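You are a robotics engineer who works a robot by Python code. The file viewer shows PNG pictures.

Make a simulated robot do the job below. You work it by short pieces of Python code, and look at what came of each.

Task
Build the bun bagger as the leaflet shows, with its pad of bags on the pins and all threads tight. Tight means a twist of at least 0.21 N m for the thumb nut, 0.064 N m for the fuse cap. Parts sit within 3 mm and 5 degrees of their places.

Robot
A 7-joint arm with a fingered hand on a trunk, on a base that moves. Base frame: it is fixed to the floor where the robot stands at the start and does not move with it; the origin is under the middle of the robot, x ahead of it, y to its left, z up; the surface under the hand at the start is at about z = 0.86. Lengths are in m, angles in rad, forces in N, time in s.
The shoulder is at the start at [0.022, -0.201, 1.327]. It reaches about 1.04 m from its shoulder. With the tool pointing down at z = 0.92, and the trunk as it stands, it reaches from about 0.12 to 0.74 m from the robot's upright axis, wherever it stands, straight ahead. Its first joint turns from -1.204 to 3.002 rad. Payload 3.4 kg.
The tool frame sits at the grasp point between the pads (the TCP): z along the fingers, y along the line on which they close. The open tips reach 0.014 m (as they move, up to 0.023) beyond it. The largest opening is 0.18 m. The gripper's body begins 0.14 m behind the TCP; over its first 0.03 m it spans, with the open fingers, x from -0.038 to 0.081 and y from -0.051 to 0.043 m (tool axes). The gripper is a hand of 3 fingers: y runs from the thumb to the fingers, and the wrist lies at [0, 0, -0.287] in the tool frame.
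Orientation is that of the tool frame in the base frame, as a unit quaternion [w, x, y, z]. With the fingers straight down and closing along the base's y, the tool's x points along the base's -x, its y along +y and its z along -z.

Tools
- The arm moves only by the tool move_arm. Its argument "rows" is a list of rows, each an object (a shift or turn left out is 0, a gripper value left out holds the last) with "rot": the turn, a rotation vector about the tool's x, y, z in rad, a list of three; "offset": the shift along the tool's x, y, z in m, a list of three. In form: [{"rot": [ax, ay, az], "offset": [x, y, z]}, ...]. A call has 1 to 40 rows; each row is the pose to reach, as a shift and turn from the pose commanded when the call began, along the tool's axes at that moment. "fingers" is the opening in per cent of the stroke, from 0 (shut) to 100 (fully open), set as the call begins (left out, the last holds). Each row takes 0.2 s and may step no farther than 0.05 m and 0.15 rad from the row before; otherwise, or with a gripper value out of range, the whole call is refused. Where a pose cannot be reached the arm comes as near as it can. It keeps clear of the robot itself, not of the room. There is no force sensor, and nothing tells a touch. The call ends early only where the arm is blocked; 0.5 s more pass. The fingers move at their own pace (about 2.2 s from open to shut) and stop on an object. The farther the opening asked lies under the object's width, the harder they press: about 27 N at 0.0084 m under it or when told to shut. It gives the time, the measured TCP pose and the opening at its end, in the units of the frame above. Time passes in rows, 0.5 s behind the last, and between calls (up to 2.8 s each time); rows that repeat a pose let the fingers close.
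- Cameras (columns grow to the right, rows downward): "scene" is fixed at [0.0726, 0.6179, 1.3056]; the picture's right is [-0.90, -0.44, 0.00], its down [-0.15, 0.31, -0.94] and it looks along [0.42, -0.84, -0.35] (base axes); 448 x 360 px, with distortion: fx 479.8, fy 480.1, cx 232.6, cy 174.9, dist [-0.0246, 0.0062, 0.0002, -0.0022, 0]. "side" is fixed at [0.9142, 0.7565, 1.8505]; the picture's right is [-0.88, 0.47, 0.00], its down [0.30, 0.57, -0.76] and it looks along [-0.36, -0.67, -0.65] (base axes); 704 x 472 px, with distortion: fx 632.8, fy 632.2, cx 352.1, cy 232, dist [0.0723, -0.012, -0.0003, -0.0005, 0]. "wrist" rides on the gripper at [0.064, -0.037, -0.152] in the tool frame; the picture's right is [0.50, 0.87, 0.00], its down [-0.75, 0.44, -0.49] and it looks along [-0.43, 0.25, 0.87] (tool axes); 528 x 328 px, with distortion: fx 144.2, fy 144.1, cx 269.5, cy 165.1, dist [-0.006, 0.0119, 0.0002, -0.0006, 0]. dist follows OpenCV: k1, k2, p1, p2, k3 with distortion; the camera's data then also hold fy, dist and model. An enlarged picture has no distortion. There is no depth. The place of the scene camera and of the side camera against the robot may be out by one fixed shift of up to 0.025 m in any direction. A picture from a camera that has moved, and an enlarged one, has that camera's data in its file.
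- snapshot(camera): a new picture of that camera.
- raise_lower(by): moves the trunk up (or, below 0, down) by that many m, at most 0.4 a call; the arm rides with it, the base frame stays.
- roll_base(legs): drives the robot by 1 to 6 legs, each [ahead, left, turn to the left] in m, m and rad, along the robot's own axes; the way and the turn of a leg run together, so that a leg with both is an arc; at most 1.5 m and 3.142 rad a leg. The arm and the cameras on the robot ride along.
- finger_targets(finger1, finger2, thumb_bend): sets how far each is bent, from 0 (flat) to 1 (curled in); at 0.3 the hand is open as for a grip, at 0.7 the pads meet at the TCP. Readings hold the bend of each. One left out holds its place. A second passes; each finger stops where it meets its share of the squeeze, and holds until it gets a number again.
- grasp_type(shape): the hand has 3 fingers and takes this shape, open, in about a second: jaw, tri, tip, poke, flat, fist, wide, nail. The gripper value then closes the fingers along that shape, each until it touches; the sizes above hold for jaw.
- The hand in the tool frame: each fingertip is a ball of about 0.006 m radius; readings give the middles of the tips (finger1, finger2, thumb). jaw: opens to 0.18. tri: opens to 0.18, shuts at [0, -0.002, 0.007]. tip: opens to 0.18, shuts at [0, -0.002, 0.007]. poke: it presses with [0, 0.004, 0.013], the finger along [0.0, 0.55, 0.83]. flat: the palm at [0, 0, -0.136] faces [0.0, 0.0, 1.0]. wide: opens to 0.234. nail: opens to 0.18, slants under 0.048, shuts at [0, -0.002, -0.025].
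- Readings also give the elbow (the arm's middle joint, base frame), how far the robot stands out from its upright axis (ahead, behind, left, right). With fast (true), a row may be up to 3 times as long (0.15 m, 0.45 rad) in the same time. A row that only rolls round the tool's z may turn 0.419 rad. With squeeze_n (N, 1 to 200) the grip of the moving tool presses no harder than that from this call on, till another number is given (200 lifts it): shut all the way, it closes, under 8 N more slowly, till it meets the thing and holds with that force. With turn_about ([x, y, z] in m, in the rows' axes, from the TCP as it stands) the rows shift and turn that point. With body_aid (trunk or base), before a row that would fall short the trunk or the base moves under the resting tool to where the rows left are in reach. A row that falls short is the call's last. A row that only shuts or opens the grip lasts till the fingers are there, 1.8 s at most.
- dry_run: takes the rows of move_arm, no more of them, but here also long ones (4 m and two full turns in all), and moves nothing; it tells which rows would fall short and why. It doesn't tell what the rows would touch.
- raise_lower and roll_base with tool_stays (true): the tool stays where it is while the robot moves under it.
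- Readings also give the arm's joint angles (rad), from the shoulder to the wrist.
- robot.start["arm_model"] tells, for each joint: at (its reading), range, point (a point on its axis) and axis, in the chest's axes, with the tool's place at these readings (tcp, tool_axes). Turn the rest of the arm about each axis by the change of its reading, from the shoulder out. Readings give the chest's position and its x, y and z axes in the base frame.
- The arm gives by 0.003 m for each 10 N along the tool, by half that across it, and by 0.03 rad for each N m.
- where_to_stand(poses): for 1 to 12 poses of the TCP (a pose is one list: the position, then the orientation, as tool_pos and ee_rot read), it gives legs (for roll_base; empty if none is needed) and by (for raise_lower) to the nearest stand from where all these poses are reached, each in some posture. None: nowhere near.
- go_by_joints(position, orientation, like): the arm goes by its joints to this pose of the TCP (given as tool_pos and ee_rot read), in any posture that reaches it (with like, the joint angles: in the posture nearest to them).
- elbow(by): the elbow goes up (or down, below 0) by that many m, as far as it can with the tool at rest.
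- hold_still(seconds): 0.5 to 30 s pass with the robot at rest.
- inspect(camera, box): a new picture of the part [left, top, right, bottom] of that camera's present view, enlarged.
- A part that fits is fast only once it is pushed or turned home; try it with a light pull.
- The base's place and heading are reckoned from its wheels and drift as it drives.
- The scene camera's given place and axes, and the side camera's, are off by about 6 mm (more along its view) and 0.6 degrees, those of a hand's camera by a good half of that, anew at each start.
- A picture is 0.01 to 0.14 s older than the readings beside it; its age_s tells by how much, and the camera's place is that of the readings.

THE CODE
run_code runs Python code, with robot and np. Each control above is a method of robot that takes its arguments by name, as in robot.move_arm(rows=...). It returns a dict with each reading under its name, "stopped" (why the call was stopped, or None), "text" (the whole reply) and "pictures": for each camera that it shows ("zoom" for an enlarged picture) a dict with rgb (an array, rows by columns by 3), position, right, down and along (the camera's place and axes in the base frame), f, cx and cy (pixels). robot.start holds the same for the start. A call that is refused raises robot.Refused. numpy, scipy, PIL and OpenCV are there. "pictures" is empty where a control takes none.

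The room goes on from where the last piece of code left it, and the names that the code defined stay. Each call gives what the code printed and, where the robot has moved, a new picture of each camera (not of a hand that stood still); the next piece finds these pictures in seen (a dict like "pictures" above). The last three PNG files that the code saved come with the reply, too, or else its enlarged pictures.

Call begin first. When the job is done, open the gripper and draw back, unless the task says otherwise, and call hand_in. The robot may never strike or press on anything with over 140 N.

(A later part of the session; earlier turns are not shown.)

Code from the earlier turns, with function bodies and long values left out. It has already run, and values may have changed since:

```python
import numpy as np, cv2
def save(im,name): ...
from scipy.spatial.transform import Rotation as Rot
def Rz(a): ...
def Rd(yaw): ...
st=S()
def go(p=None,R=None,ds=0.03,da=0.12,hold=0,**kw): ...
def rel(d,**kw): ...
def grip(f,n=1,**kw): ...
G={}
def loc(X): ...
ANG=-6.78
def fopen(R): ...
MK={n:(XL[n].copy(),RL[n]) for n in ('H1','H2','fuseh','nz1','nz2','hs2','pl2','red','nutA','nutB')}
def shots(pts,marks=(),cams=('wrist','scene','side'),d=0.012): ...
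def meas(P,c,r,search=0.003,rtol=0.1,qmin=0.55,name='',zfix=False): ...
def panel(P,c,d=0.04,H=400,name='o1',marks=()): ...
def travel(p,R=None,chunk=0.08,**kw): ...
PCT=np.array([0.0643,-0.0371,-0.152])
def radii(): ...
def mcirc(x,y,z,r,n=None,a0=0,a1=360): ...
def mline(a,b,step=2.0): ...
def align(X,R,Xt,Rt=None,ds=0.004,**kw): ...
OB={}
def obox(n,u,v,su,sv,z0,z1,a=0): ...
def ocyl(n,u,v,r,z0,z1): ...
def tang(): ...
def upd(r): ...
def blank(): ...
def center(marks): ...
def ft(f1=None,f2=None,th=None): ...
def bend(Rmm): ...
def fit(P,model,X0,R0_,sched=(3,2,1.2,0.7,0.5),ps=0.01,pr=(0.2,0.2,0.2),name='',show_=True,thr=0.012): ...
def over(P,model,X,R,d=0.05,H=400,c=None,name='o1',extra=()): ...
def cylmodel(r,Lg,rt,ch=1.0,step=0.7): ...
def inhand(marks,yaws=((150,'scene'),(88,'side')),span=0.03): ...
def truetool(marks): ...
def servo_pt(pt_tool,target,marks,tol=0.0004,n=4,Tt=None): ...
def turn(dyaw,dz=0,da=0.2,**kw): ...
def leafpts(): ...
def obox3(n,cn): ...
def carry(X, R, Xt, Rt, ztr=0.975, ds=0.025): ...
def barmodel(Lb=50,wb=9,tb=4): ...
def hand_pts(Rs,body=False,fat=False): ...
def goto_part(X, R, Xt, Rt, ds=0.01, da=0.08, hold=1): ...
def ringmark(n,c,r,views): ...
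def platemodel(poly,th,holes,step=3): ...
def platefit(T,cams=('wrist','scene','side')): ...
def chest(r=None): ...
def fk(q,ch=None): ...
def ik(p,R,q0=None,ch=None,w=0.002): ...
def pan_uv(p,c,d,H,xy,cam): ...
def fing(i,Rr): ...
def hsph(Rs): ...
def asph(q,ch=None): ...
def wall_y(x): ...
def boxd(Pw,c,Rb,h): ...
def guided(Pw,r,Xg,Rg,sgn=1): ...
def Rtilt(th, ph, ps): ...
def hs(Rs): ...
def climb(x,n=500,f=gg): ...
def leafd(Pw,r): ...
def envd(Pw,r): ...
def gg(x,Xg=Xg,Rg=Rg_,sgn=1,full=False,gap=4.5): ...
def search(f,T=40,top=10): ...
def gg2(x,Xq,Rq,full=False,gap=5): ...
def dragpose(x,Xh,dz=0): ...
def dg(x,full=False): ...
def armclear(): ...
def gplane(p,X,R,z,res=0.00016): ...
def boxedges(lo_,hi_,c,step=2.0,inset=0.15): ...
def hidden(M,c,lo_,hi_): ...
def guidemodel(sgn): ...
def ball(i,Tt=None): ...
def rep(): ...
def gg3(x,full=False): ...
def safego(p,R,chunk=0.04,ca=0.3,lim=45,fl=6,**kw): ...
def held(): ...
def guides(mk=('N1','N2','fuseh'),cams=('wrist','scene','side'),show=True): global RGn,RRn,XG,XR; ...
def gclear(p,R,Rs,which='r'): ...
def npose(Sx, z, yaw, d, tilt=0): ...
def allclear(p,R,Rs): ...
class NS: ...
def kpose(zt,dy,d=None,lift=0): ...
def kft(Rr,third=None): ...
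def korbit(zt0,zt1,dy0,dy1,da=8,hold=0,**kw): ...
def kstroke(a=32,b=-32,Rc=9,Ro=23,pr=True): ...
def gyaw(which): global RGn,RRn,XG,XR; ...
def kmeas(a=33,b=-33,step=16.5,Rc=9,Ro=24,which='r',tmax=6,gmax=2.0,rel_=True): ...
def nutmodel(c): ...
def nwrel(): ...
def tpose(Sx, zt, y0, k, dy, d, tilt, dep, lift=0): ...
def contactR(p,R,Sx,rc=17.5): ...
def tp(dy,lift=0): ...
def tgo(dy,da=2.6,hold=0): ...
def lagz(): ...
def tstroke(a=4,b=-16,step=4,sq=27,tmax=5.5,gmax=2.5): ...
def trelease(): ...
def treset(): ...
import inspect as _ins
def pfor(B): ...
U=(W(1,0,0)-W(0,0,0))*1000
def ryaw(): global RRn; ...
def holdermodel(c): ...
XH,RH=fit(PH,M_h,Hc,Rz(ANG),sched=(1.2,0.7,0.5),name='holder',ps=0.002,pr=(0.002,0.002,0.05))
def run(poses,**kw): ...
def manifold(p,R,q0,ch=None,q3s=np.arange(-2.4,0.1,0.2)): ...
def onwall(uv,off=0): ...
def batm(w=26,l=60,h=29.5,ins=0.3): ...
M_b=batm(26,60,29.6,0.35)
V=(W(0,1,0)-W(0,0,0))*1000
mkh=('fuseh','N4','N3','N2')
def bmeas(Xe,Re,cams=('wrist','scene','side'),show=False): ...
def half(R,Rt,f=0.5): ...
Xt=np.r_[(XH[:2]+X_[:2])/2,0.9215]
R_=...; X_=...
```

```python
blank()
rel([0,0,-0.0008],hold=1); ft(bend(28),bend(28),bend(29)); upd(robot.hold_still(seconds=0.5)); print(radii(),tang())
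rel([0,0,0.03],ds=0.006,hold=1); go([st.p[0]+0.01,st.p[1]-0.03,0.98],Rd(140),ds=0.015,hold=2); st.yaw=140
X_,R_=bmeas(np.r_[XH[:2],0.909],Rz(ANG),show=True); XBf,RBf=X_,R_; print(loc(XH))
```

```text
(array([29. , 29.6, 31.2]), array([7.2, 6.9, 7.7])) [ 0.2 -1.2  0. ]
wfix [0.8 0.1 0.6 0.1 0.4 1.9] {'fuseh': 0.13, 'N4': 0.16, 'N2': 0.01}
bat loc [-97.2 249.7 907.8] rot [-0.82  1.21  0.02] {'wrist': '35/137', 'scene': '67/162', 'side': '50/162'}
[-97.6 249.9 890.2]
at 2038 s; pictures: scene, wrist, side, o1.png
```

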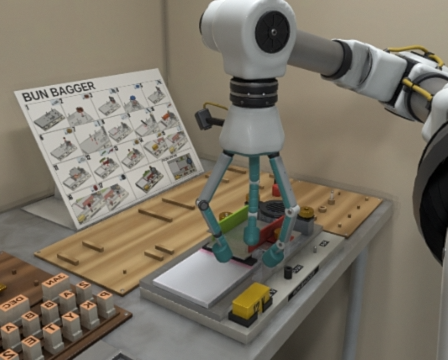

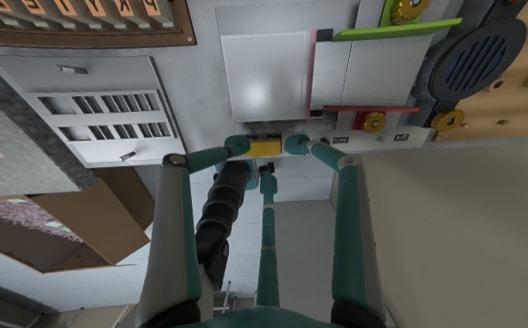

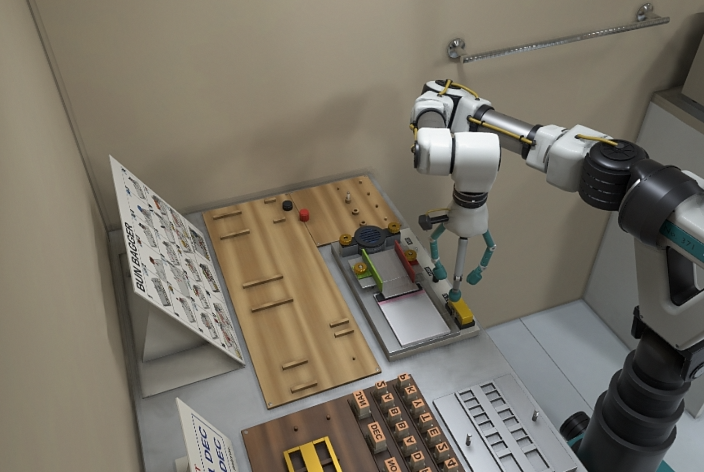

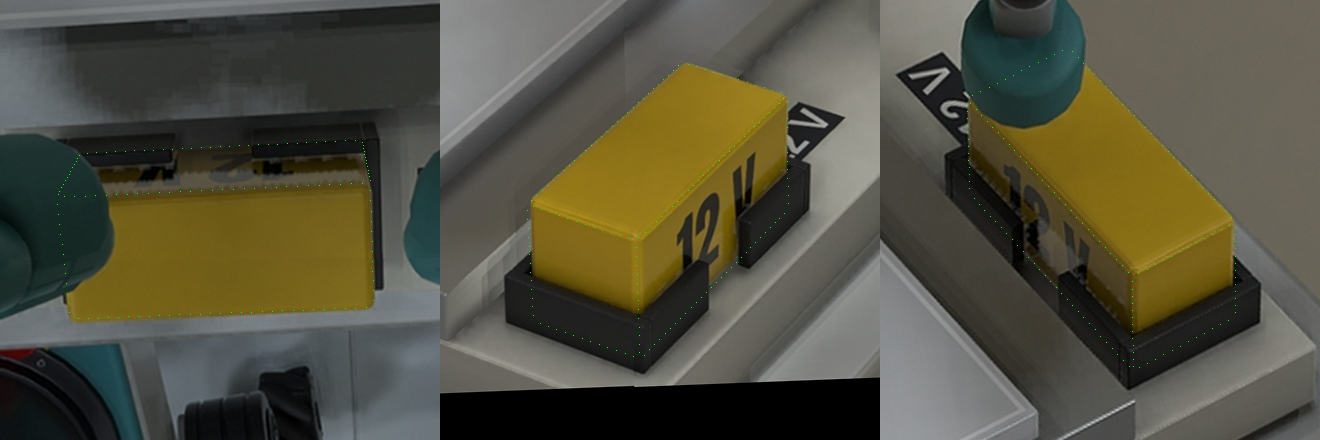

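```python
blank()
obox_src=_ins.getsource(obox); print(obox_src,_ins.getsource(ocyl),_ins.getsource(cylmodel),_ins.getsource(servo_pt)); print(OB['bat'],OB['bath'],OB['fuseh'],OB['air'],OB['fusecup'],OB['fuse'],OB['cap'],OB['knob'],OB['plate'],OB['rtab'],OB['rwall'],OB['deck'],OB['N2'],OB['ears'])
FH=MK['fuseh'][0]
R_=Rd(140); p=np.array([FH[0],FH[1],0.975])-np.r_[(R_@PCT)[:2],0]
go([st.p[0],st.p[1],0.985]); travel(p,140,fingers=100) if False else None
p=np.array([FH[0],FH[1],0.975])-np.r_[(Rd(60)@PCT)[:2],0]; print(p)
travel(p,60); rel([0,0,0],hold=2)
PF=shots([FH,FH-[0,0,0.015]],('N4','N2','fuseh','N3'),d=0.014)
i1=panel(PF,FH-[0,0,0.006],d=0.018,H=440,name=None)
A_=G['air'][0]; PA=shots([A_,A_-[0,0,0.012]],('N4','N2','fuseh','N3'),d=0.014); i2=panel(PA,A_-[0,0,0.005],d=0.018,H=440,name=None)
save(np.vstack([i1,i2]),'o1')
ims=[]
for n in ('fuse','cap','knob'):
    c_=G[n][0]-[0,0,0.011]; ims.append(panel(shots([c_],(),('scene','side'),d=0.02),c_,d=0.024,H=400,name=None))
save(np.vstack(ims),'o2')
```

```text
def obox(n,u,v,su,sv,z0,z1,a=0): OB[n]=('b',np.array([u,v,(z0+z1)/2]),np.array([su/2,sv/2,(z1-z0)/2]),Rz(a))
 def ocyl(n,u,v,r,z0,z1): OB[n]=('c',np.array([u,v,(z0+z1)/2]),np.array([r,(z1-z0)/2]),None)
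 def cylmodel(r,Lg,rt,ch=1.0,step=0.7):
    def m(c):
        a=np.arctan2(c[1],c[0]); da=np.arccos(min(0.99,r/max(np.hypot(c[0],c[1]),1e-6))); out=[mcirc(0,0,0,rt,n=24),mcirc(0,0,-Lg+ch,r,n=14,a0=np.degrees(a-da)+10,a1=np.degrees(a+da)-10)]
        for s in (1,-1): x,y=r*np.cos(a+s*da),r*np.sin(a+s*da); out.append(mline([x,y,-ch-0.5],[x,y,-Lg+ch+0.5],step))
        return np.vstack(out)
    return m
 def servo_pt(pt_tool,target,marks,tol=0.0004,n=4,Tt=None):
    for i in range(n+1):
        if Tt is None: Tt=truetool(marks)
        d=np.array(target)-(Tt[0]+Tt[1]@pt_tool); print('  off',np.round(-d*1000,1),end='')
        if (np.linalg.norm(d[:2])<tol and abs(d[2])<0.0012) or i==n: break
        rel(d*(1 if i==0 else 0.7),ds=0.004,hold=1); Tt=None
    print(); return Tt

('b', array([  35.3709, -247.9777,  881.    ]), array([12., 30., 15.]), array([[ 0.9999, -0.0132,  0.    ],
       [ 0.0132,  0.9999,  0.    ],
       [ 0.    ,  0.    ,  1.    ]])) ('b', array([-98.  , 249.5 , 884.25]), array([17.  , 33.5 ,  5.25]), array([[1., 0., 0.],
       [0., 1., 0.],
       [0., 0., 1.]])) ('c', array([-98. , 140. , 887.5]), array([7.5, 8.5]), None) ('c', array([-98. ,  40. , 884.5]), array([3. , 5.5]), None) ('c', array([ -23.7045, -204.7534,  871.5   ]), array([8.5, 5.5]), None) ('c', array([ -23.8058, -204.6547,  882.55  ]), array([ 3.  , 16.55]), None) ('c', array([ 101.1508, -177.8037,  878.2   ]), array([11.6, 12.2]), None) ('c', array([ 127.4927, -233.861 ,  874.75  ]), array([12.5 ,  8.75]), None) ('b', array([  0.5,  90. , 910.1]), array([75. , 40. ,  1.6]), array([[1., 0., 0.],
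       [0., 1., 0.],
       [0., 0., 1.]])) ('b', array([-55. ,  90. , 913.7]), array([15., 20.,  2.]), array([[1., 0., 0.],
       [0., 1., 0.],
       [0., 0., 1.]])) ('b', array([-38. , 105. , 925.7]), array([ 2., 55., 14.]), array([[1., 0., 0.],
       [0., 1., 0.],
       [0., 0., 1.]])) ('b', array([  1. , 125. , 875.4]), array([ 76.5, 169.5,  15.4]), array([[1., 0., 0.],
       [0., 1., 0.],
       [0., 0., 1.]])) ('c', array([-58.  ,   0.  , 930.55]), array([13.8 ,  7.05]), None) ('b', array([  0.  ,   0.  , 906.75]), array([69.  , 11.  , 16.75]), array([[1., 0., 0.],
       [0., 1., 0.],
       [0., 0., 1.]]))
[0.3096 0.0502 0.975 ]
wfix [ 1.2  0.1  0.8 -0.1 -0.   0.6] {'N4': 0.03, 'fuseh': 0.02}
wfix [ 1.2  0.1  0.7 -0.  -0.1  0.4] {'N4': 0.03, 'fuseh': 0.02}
at 2043 s; pictures: scene, wrist, side, o1.png, o2.png
```

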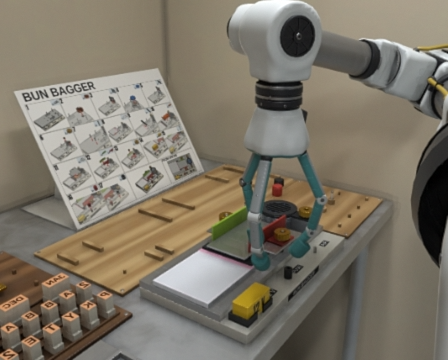

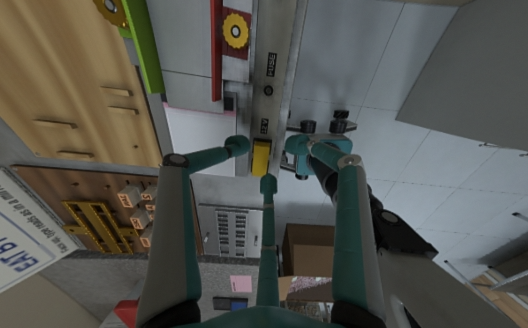

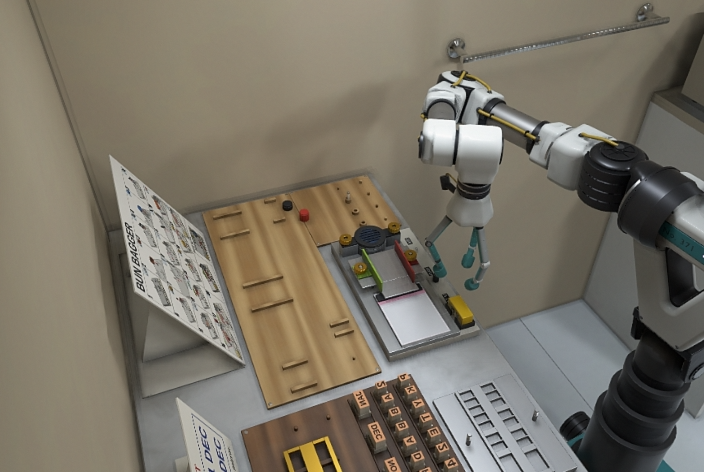

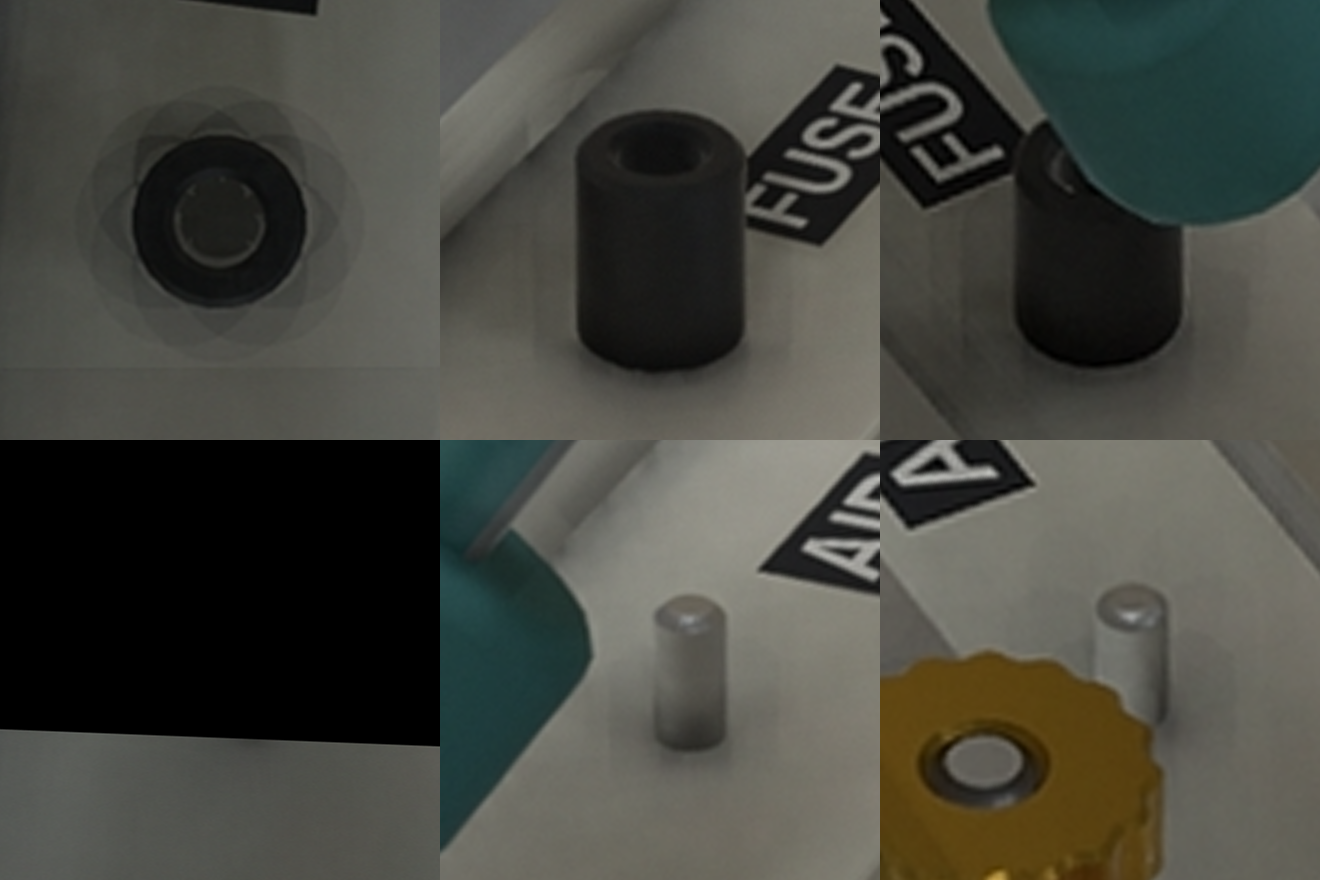

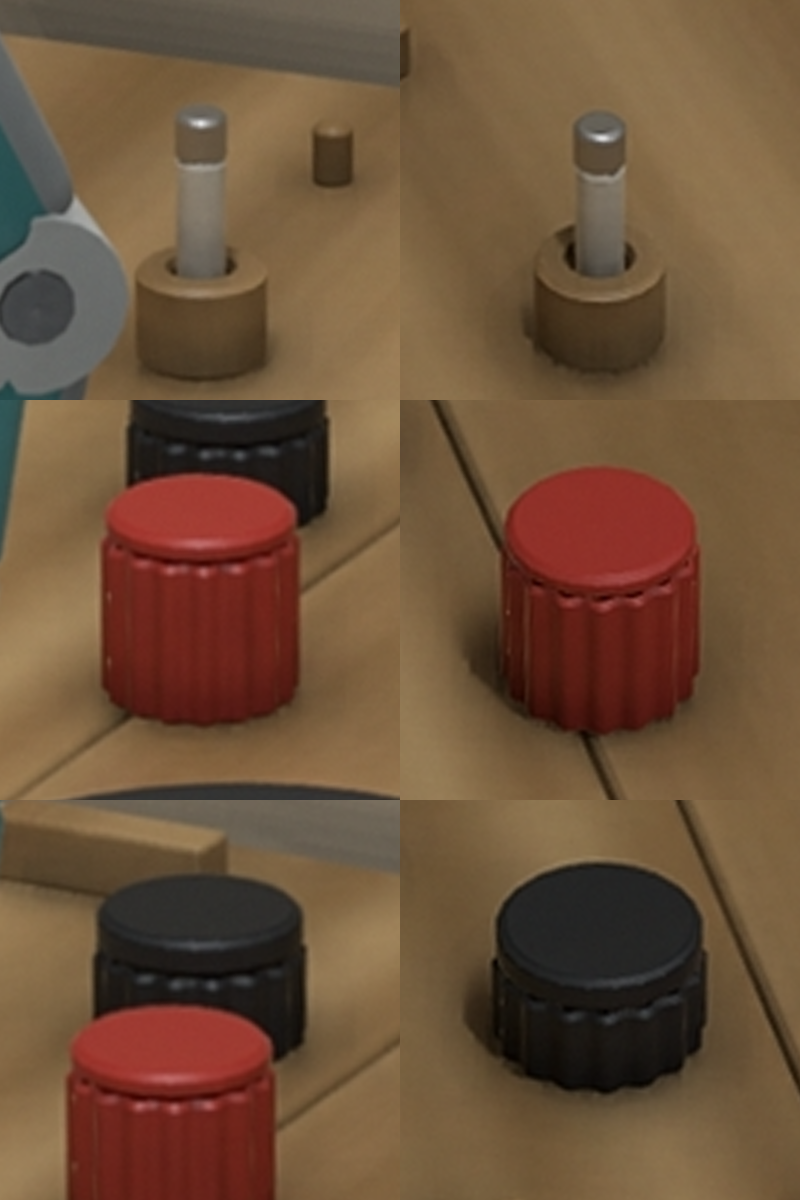

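```python
import linecache
keys=sorted([k for k in linecache.cache if k.startswith('code')],key=lambda s:int(s[4:]) if s[4:].isdigit() else -1)
blank()
obox('bat',-97.5,249.8,26,60,878,908.3); obox('rwall',-37.6,104,6,110,911.7,939.7)
FH=meas(PF,FH,0.0069,name='fuseh')
c=G['fuse'][0].copy()
go([st.p[0],st.p[1],0.99]); travel([0.335,-0.15,0.99],148,fingers=fopen(0.019)); travel([c[0],c[1]+0.05,0.98],148); safego([c[0],c[1],0.935],Rd(148)); rel([0,0,0],hold=1)
mkf=('cap','knob','cupA','N1'); center(mkf)
P=shots([c,c-[0,0,0.025]],mkf,d=0.008)
def fusem(Lv=20,bottom=False):
    def m(cc):
        a=np.arctan2(cc[1],cc[0]); out=[mcirc(0,0,-0.3,2.8,n=20)]
        for s in (1,-1):
            for r,z0,z1 in ((3.15,-1.2,-5.8),(3.0,-7,-min(Lv,25)))+(((3.15,-26.2,-30.8),) if bottom else ()):
                x,y=r*np.cos(a+s*np.pi/2),r*np.sin(a+s*np.pi/2); out.append(mline([x,y,z0],[x,y,z1],0.6))
        if bottom: out.append(mcirc(0,0,-31.5,3.0,n=12,a0=np.degrees(a)-70,a1=np.degrees(a)+70))
        return np.vstack(out)
    return m
XF,RF=fit(P,fusem(19),c,Rz(ANG),sched=(1.5,1,0.6,0.4),pr=(0.1,0.1,0.001),name='fuse',thr=0.006); print(XF); over(P,fusem(19),XF,RF,0.02,c=XF-[0,0,0.012],H=440);
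```

```text
fuseh loc [-98.  140.  895.8] {'wrist': ((6.9), 1.0, 0.0)}
{'fore': 19, 'elbow': 129, 'leaf': 345, 'wall': 62, 'table': 47} [1.391, 1.794, -1.197, 1.339, -1.541, 1.674, -1.456] [-0.4 -0.9 -0.7]
tcp err [ 0.3 -0.5 -0.9]
wfix [ 0.1 -0.   0.2  0.1  0.  -0.9] {'cap': 0.02, 'cupA': 0.02}
fuse loc [ -23.8 -204.7  899. ] rot [ 0.12 -0.28 -0.  ] {'wrist': '42/74', 'scene': '44/74', 'side': '38/74'}
[ 0.3379 -0.3754  0.899 ]
at 2054 s; pictures: scene, wrist, side, o1.png
```

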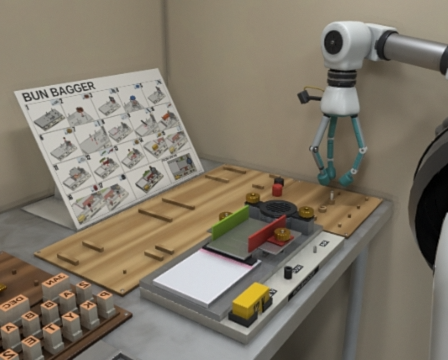

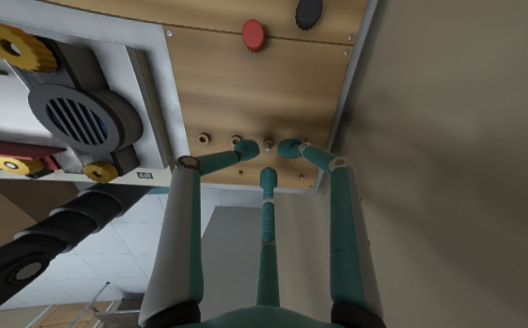

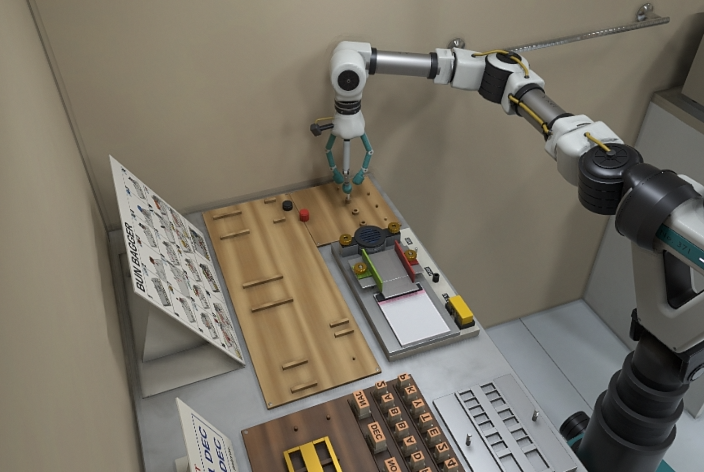

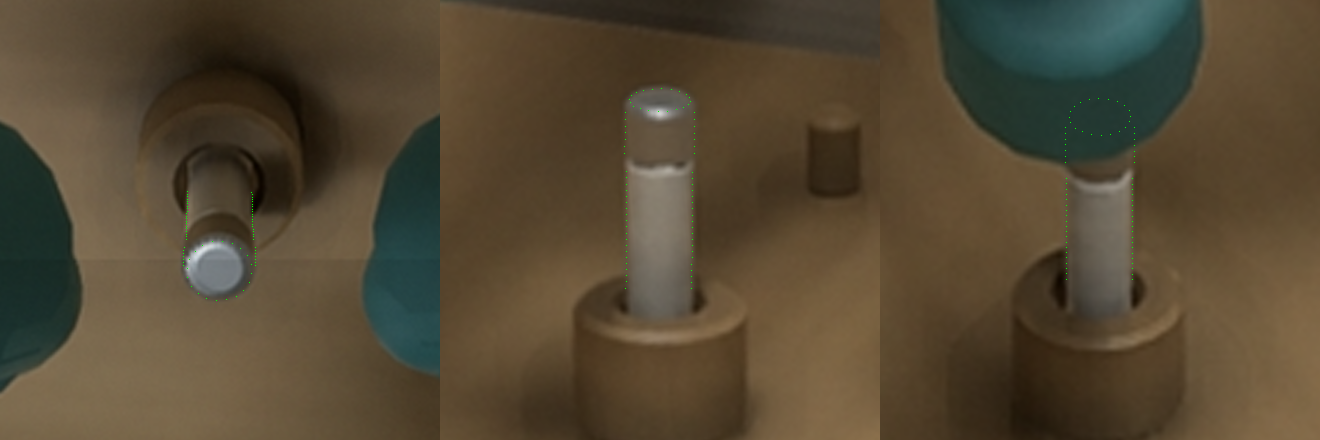

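```python
blank()
c=XF.copy()
go([c[0],c[1],0.912],ds=0.008,hold=1); center(mkf); go([c[0],c[1],c[2]+0.003],ds=0.004,hold=1)
Tt=servo_pt(np.zeros(3),c+[0,0,0.003],mkf,tol=0.0005,n=3); print(radii(),tang())
grip(0,n=10,squeeze_n=7); print(radii(),tang())
rel([0,0,0.004],ds=0.002,hold=1); print(radii(),tang())
P=shots([c,c-[0,0,0.025]],mkf,d=0.008); panel(P,c-[0,0,0.008],0.024,H=440)
```

```text
tcp err [-0.5  0.6  0.3]
wfix: none
  off [ 0.5  1.6 -1. ]  off [ 0.4 -1.3  0.8]wfix: none
  off [-0.3 -0.6  0. ]wfix: none
  off [-0.5 -0.5 -0.1]
(array([19.5, 20.3, 19.1]), array([7. , 8. , 6.7])) [-0.4 -0.   0.2]
(array([6.5, 7.4, 6.5]), array([6.8, 7.5, 7. ])) [-0.6 -0.5  0.1]
(array([7.4, 7.3, 6.5]), array([6.6, 6.4, 7. ])) [0.5 0.4 0.1]
wfix [ 0.1 -0.5  0.8  0.1 -0.  -0.7] {'cap': 0.03, 'cupA': 0.02}
at 2061 s; pictures: scene, wrist, side, o1.png
```

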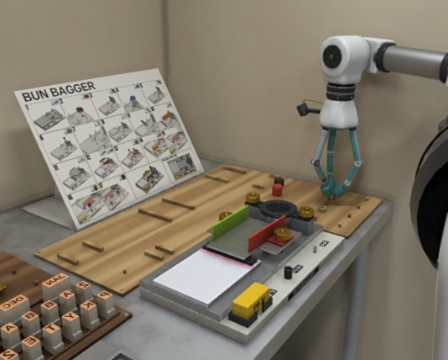

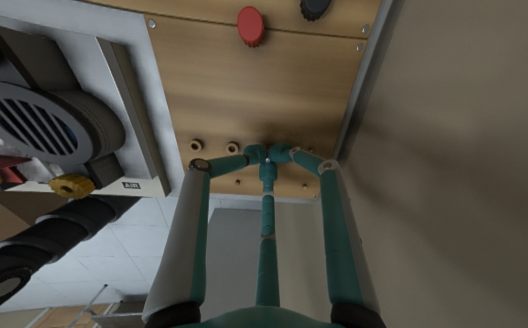

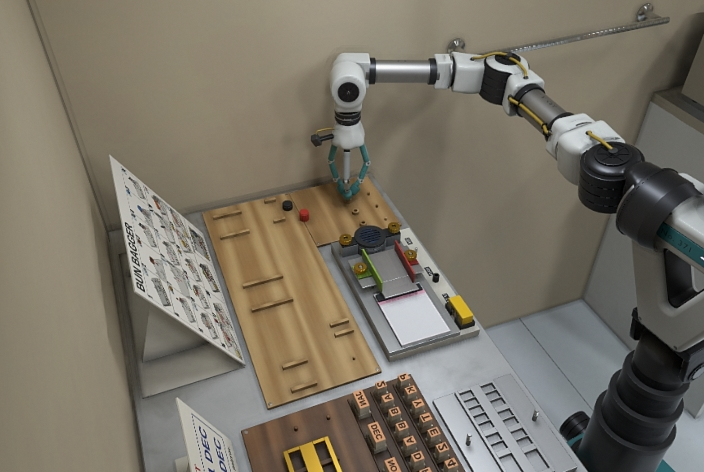

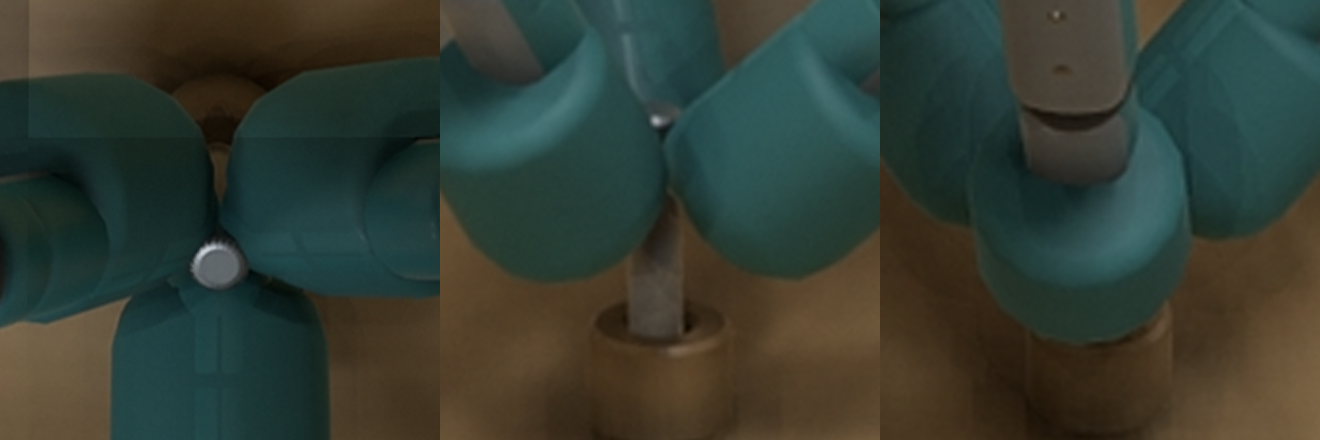

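```python
blank()
rel([0,0,0.014],ds=0.003,hold=1); print(radii(),tang())
P=shots([st.p-[0,0,0.018]],(),('scene',),d=0.018); i0=panel(P,st.p-[0,0,0.018],0.026,H=440,name='o2')
go([st.p[0],st.p[1]+0.01,0.99],ds=0.012); OB.pop('fuse')
travel([0.315,-0.12,0.99],148,ds=0.025); travel([FH[0],FH[1],0.985],140,ds=0.02); go([FH[0],FH[1],0.952],ds=0.008,hold=2); print(radii(),tang())
mk=('N4','N2','N3','N1','fuseh')
P,Tt=inhand(mk,yaws=((142,'scene'),(84,'side')),span=0.034); T=Tt[0]-[0,0,0.003]; Xt=meas({'wrist':P['wrist']},T,0.003,search=0.004,name='top',rtol=0.1,qmin=0.4)
M_f=fusem(32,True)
X,R=fit(P,M_f,Xt if Xt is not None else T,Rz(ANG),sched=(2,1.5,1,0.7,0.5,0.4),pr=(0.1,0.1,0.001),name='fuse',thr=0.006); print(loc(X-R[:,2]*0.032),loc(Tt[0])); over(P,M_f,X,R,0.024,c=X-[0,0,0.016],H=440);
```

```text
(array([7.4, 7.3, 6.5]), array([6.6, 6.4, 7. ])) [0.5 0.4 0.1]
(array([6.9, 6.9, 6.5]), array([7.4, 7.7, 7. ])) [-0.6  0.6  0.1]
wfix [ 0.3  0.3  0.4 -0.1 -0.   0.3] {'N4': 0.02, 'N2': 0.01}
wfix [-0.5 -0.7 -0.3  0.1  0.2 -0.3] {'N4': 0.03, 'N3': 0.01, 'fuseh': 0.02}
top loc [-96.9 139.5 947.1] {'wrist': ((3.0), 0.51, 0.0)}
fuse loc [-97.  140.1 946.7] rot [-0.79 -0.39  0.  ] {'scene': '27/120', 'side': '19/120', 'wrist': '3/120'}
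[-96.7 139.6 914.7] [-97.5 140.  950.1]
at 2077 s; pictures: scene, wrist, side, o2.png, o1.png
```

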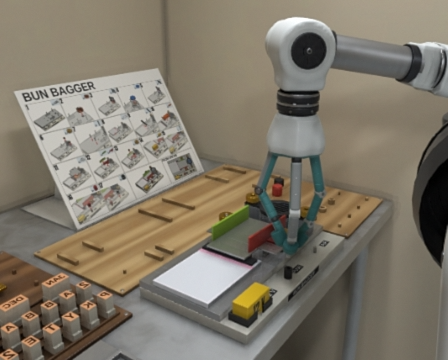

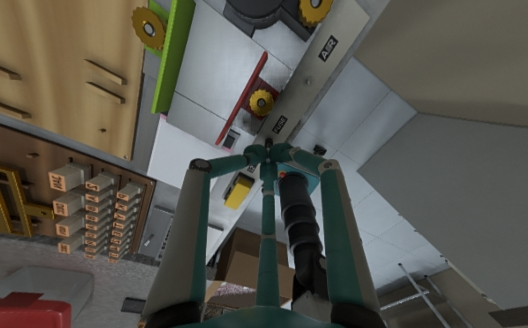

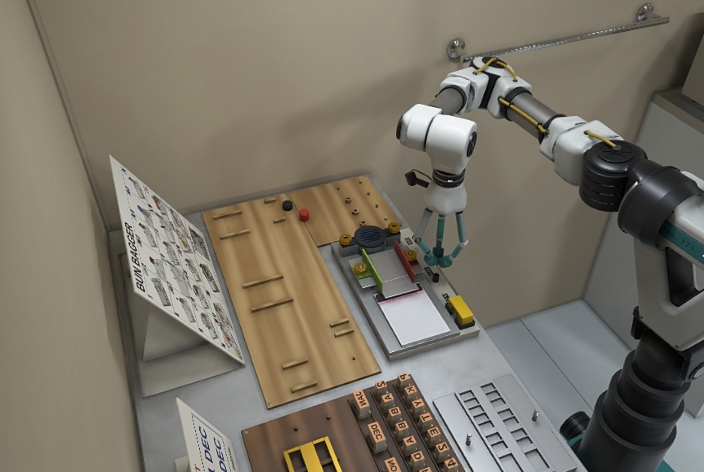

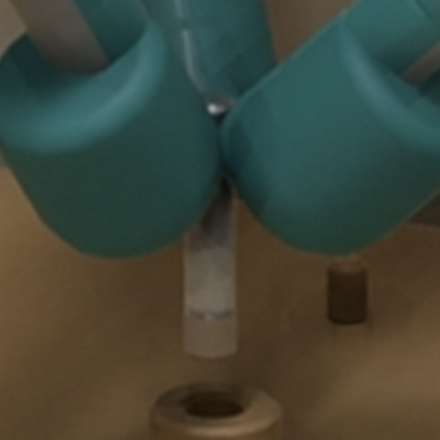

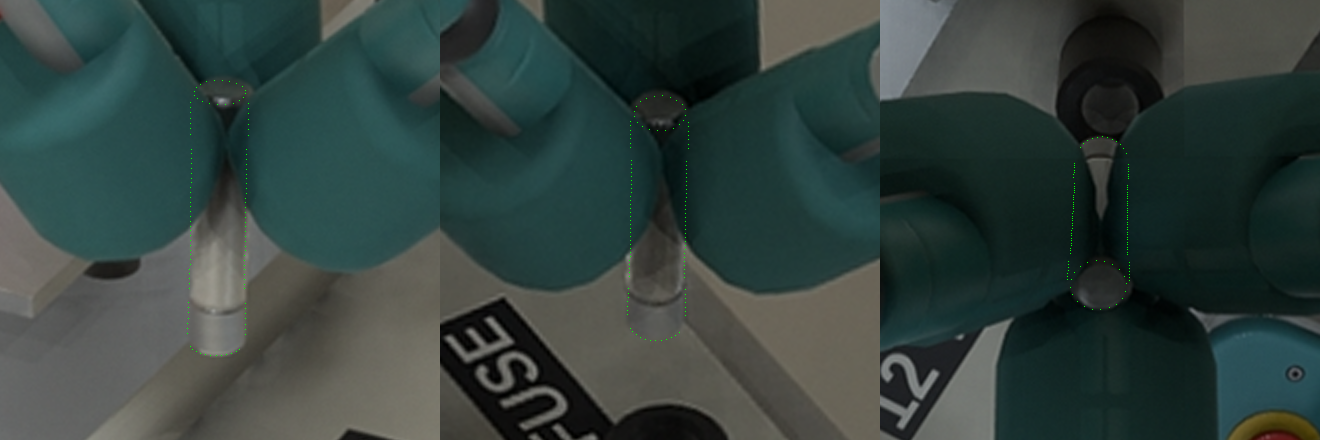

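```python
blank()
ptb=Tt[1].T@(X-R[:,2]*0.032-Tt[0]); ptt=Tt[1].T@(X-Tt[0]); print(ptb,ptt)
for y in (90,105,119,130,142): print(y,[allclear(np.r_[FH[:2],0.913],Rd(y),[r_]*3) for r_ in (7,18)])
turn(130-st.yaw,da=0.15); go([FH[0],FH[1],0.937],ds=0.005,hold=1)
mk=('N4','N2','N3','N1')
Tt=servo_pt(ptb,FH+[0,0,0.002],mk,tol=0.0003); print(Tt[0]-st.p)
Xe=Tt[0]+Tt[1]@ptt; P=shots([Xe,FH-[0,0,0.005]],mk,d=0.01)
X,R=fit(P,M_f,Xe,Rz(ANG),sched=(1,0.7,0.5,0.4),ps=0.001,pr=(0.03,0.03,0.001),name='fuse',thr=0.006); print(loc(X-R[:,2]*0.032)); over(P,M_f,X,R,0.016,c=FH+[0,0,0.004],H=440);
```

```text
[ 0.0003 -0.0006  0.0354] [-0.0001 -0.0005  0.0034]
90 [[(1.0, 'fuseh', 0), (8.9, 'plate', 2)], [(6.4, 'fuseh', 2), (6.6, 'plate', 2)]]
105 [[(1.0, 'fuseh', 0), (12.5, 'plate', 2)], [(6.4, 'fuseh', 2), (7.5, 'deck', 2)]]
119 [[(1.0, 'fuseh', 0), (14.6, 'deck', 2)], [(6.4, 'fuseh', 2), (8.5, 'deck', 2)]]
130 [[(1.0, 'fuseh', 0), (11.1, 'plate', 0)], [(6.4, 'N4', 0), (6.4, 'fuseh', 2)]]
142 [[(1.0, 'fuseh', 0), (7.0, 'plate', 0)], [(0.1, 'N4', 0), (2.9, 'plate', 0)]]
  off [-0.2  0.1  2.7]  off [ 1.4 -0.1  0. ]  off [-0.1 -0.2 -0.6]
[-0.0001 -0.0003 -0.0017]
wfix [ 0.7 -0.9  0.3 -0.1 -0.  -0.4] {'N4': 0.03, 'N2': 0.02}
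fuse loc [-98.9 140.  929.5] rot [ 1.5  -1.23 -0.02] {'wrist': '5/120', 'scene': '43/120', 'side': '11/120'}
[-98.2 140.8 897.5]
at 2081 s; pictures: scene, wrist, side, o1.png
```

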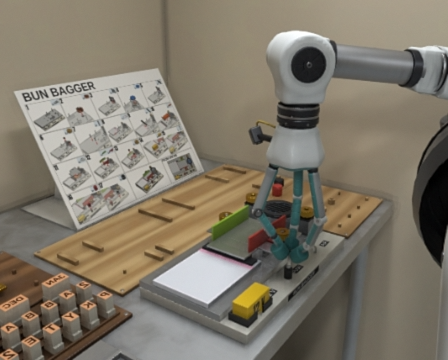

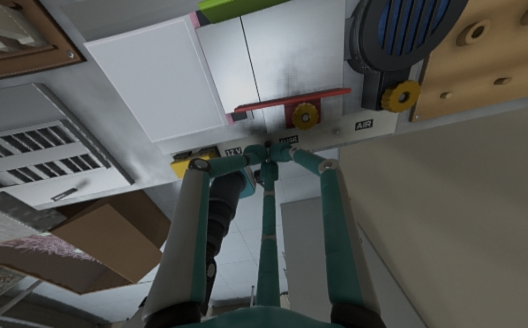

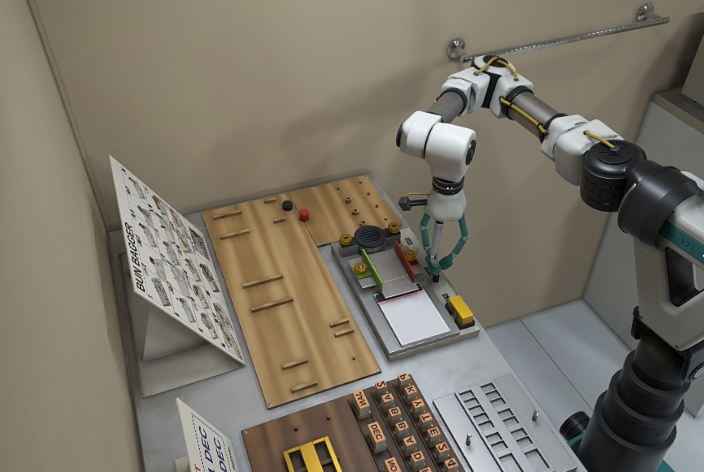

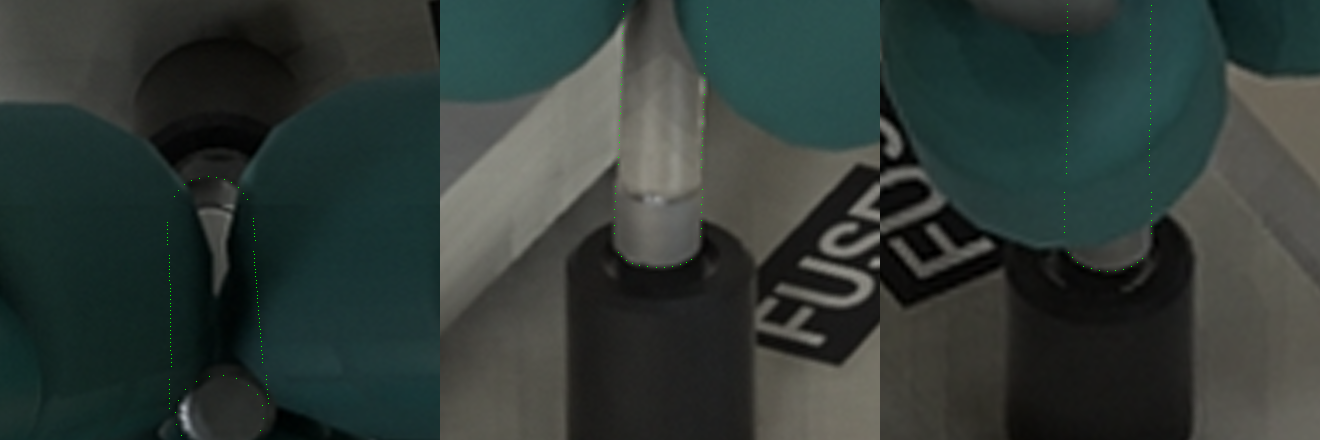

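```python
blank()
def fmeas(Xe,show=True):
    P=shots([Xe,FH-[0,0,0.005]],mk,d=0.01); Lv=(Xe[2]-FH[2])*1000
    M_=M_f if Lv>32 else fusem(Lv-1)
    X,R=fit(P,M_,Xe,Rz(ANG),sched=(1,0.7,0.5,0.4),ps=0.001,pr=(0.03,0.03,0.001),name='fuse',thr=0.006); print('  end',loc(X-R[:,2]*0.032),radii(),tang())
    if show: over(P,M_,X,R,0.018,c=FH+[0,0,0.006],H=440)
    return X,R
rel(U*0.0003-V*0.0007+[0,0,-0.0005],hold=2); X,R=fmeas(X+U*0.0003-V*0.0007+[0,0,-0.0005])
e=(X-R[:,2]*0.032-FH)[:2]; print(e)
if np.linalg.norm(e)<0.0007:
    for dz in (0.0025,0.003):
        rel([0,0,-dz],ds=0.001,hold=1); X,R=fmeas(X-[0,0,dz])
```

```text
wfix [ 0.7 -0.8  0.2 -0.1 -0.  -0.2] {'N4': 0.02, 'N2': 0.01}
fuse loc [-98.8 139.7 929. ] rot [-0.16 -1.31  0.  ] {'wrist': '5/120', 'scene': '35/120', 'side': '7/120'}
  end [-98.  139.6 897. ] (array([6. , 6.9, 7. ]), array([7.3, 7.3, 6.5])) [-0.6 -0.4  0.1]
[-0.0001 -0.0004]
wfix [ 0.7 -0.6  0.3 -0.2 -0.  -0.9] {'N4': 0.05, 'N2': 0.04}
fuse loc [-98.6 140.3 926.5] rot [ 0.53 -1.26 -0.01] {'wrist': '1/94', 'scene': '22/94', 'side': '2/94'}
  end [-97.8 140.6 894.5] (array([7.7, 6.9, 7. ]), array([7. , 7.3, 6.5])) [ 0.8 -0.4  0.1]
wfix [-0.1 -0.6  0.6 -0.2 -0.  -0.7] {'N4': 0.02, 'N2': 0.03}
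fuse loc [-98.6 140.4 923.6] rot [ 0.13 -0.21 -0.  ] {'wrist': '0/94', 'scene': '17/94', 'side': '2/94'}
  end [-98.5 140.5 891.6] (array([4.5, 6.2, 5.9]), array([6.2, 5.5, 5.7])) [ 0.3 -0.3  0.1]
at 2084 s; pictures: scene, wrist, side, o1.png
```

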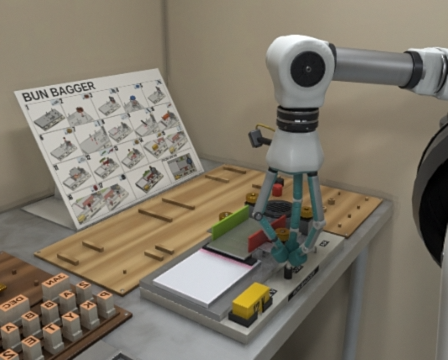

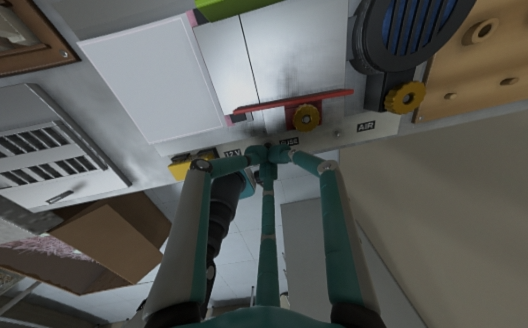

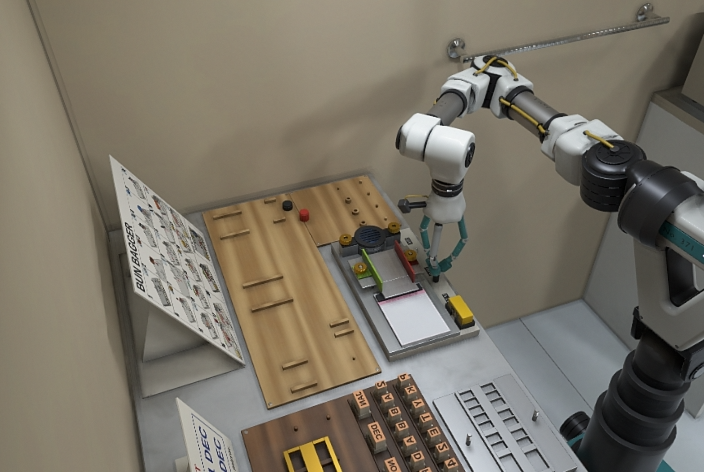

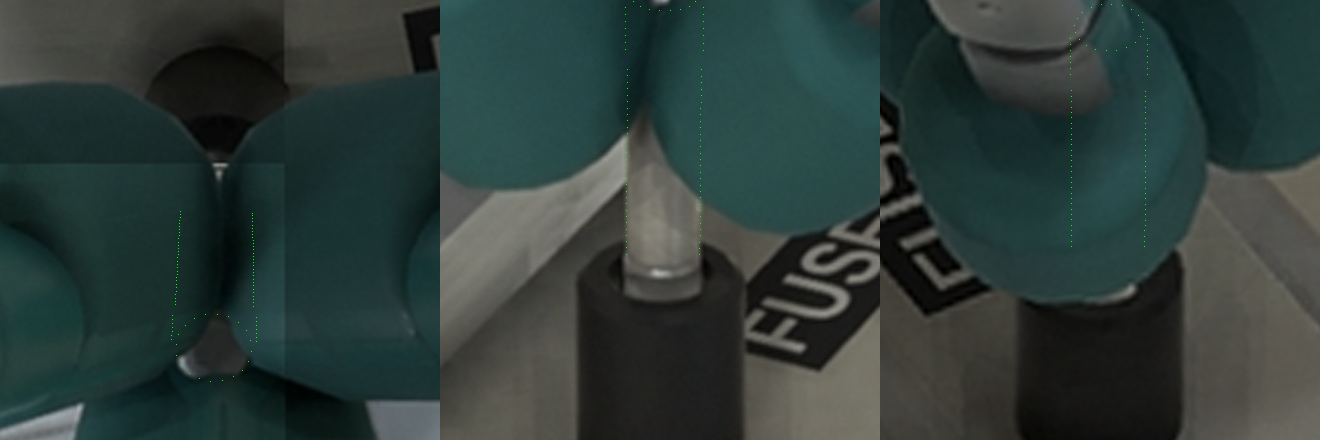

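```python
blank()
ims=[]
for dz in (0.003,0.003,0.003):
    rel([0,0,-dz],ds=0.001,hold=1); Tt=truetool(mk); P=shots([FH+[0,0,0.03],FH-[0,0,0.005]],(),('scene','wrist'),d=0.01)
    print(loc(Tt[0]),np.round((Tt[0]-st.p)*1000,1),radii(),tang()); ims.append(panel({'scene':P['scene']},FH+[0,0,0.012],0.02,H=440,name=None,marks=[Tt[0]+Tt[1]@ptt]))
save(np.hstack(ims),'o1')
```

```text
[-98.  139.2 924.3] [ 0.5 -0.  -0.9] (array([3.7, 4.8, 4.7]), array([5.9, 5.9, 6.2])) [ 0.5 -0.6 -0.1]
[-97.9 139.8 921.5] [ 0.6  0.6 -0.8] (array([3.7, 4.3, 4.7]), array([5.9, 5.6, 6.2])) [ 0.5  0.5 -0.1]
[-98.3 139.6 917.6] [ 0.2  0.4 -1.7] (array([3.7, 4.3, 4.7]), array([5.9, 5.6, 6.2])) [ 0.5  0.5 -0.1]
at 2087 s; pictures: scene, wrist, side, o1.png
```

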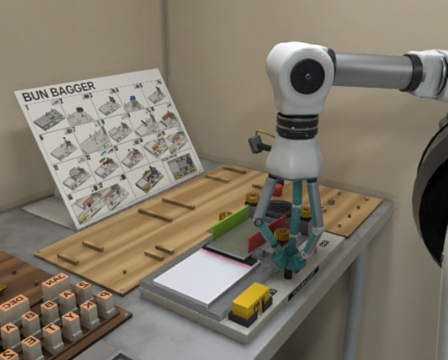

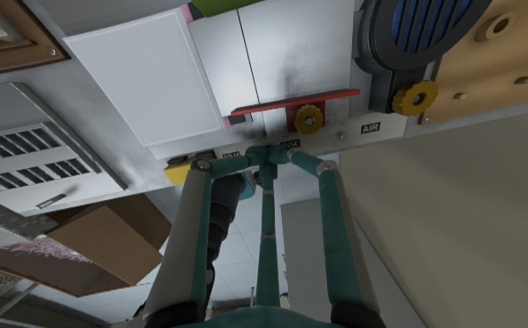

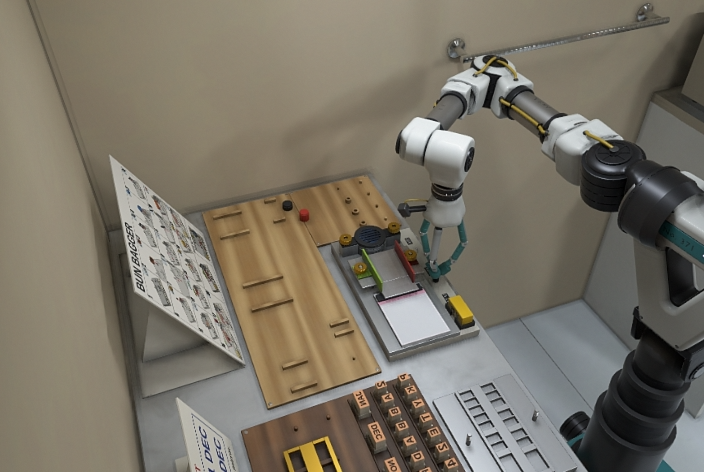

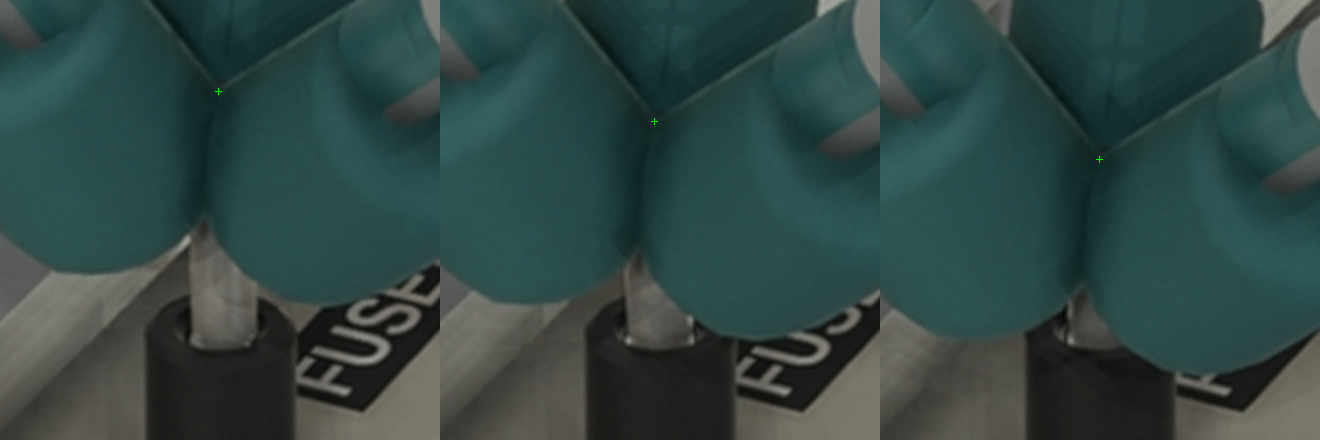

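```python
blank()
ft(bend(15),bend(15),bend(15)); upd(robot.hold_still(seconds=0.5)); print(radii(),tang())
P=shots([FH+[0,0,0.025],FH-[0,0,0.005]],mk,d=0.012); i1=panel(P,FH+[0,0,0.008],0.02,H=440,name=None)
if radii()[0].min()>12:
    rel([0,0,0.035],ds=0.006,hold=1)
P=shots([FH+[0,0,0.025],FH-[0,0,0.005]],mk,d=0.012); i2=panel(P,FH+[0,0,0.008],0.02,H=440,name=None); save(np.vstack([i1,i2]),'o1')
```

```text
(array([15.8, 15.1, 15.9]), array([6.5, 7.2, 7. ])) [ 0.1 -0.4  1.3]
wfix [ 0.3  0.3  0.2 -0.1 -0.  -0.2] {'N4': 0.02, 'N2': 0.02}
wfix [ 0.1 -0.9  0.8  0.   0.   3.1] {'N4': 0.1, 'N2': 0.09}
at 2090 s; pictures: scene, wrist, side, o1.png
```

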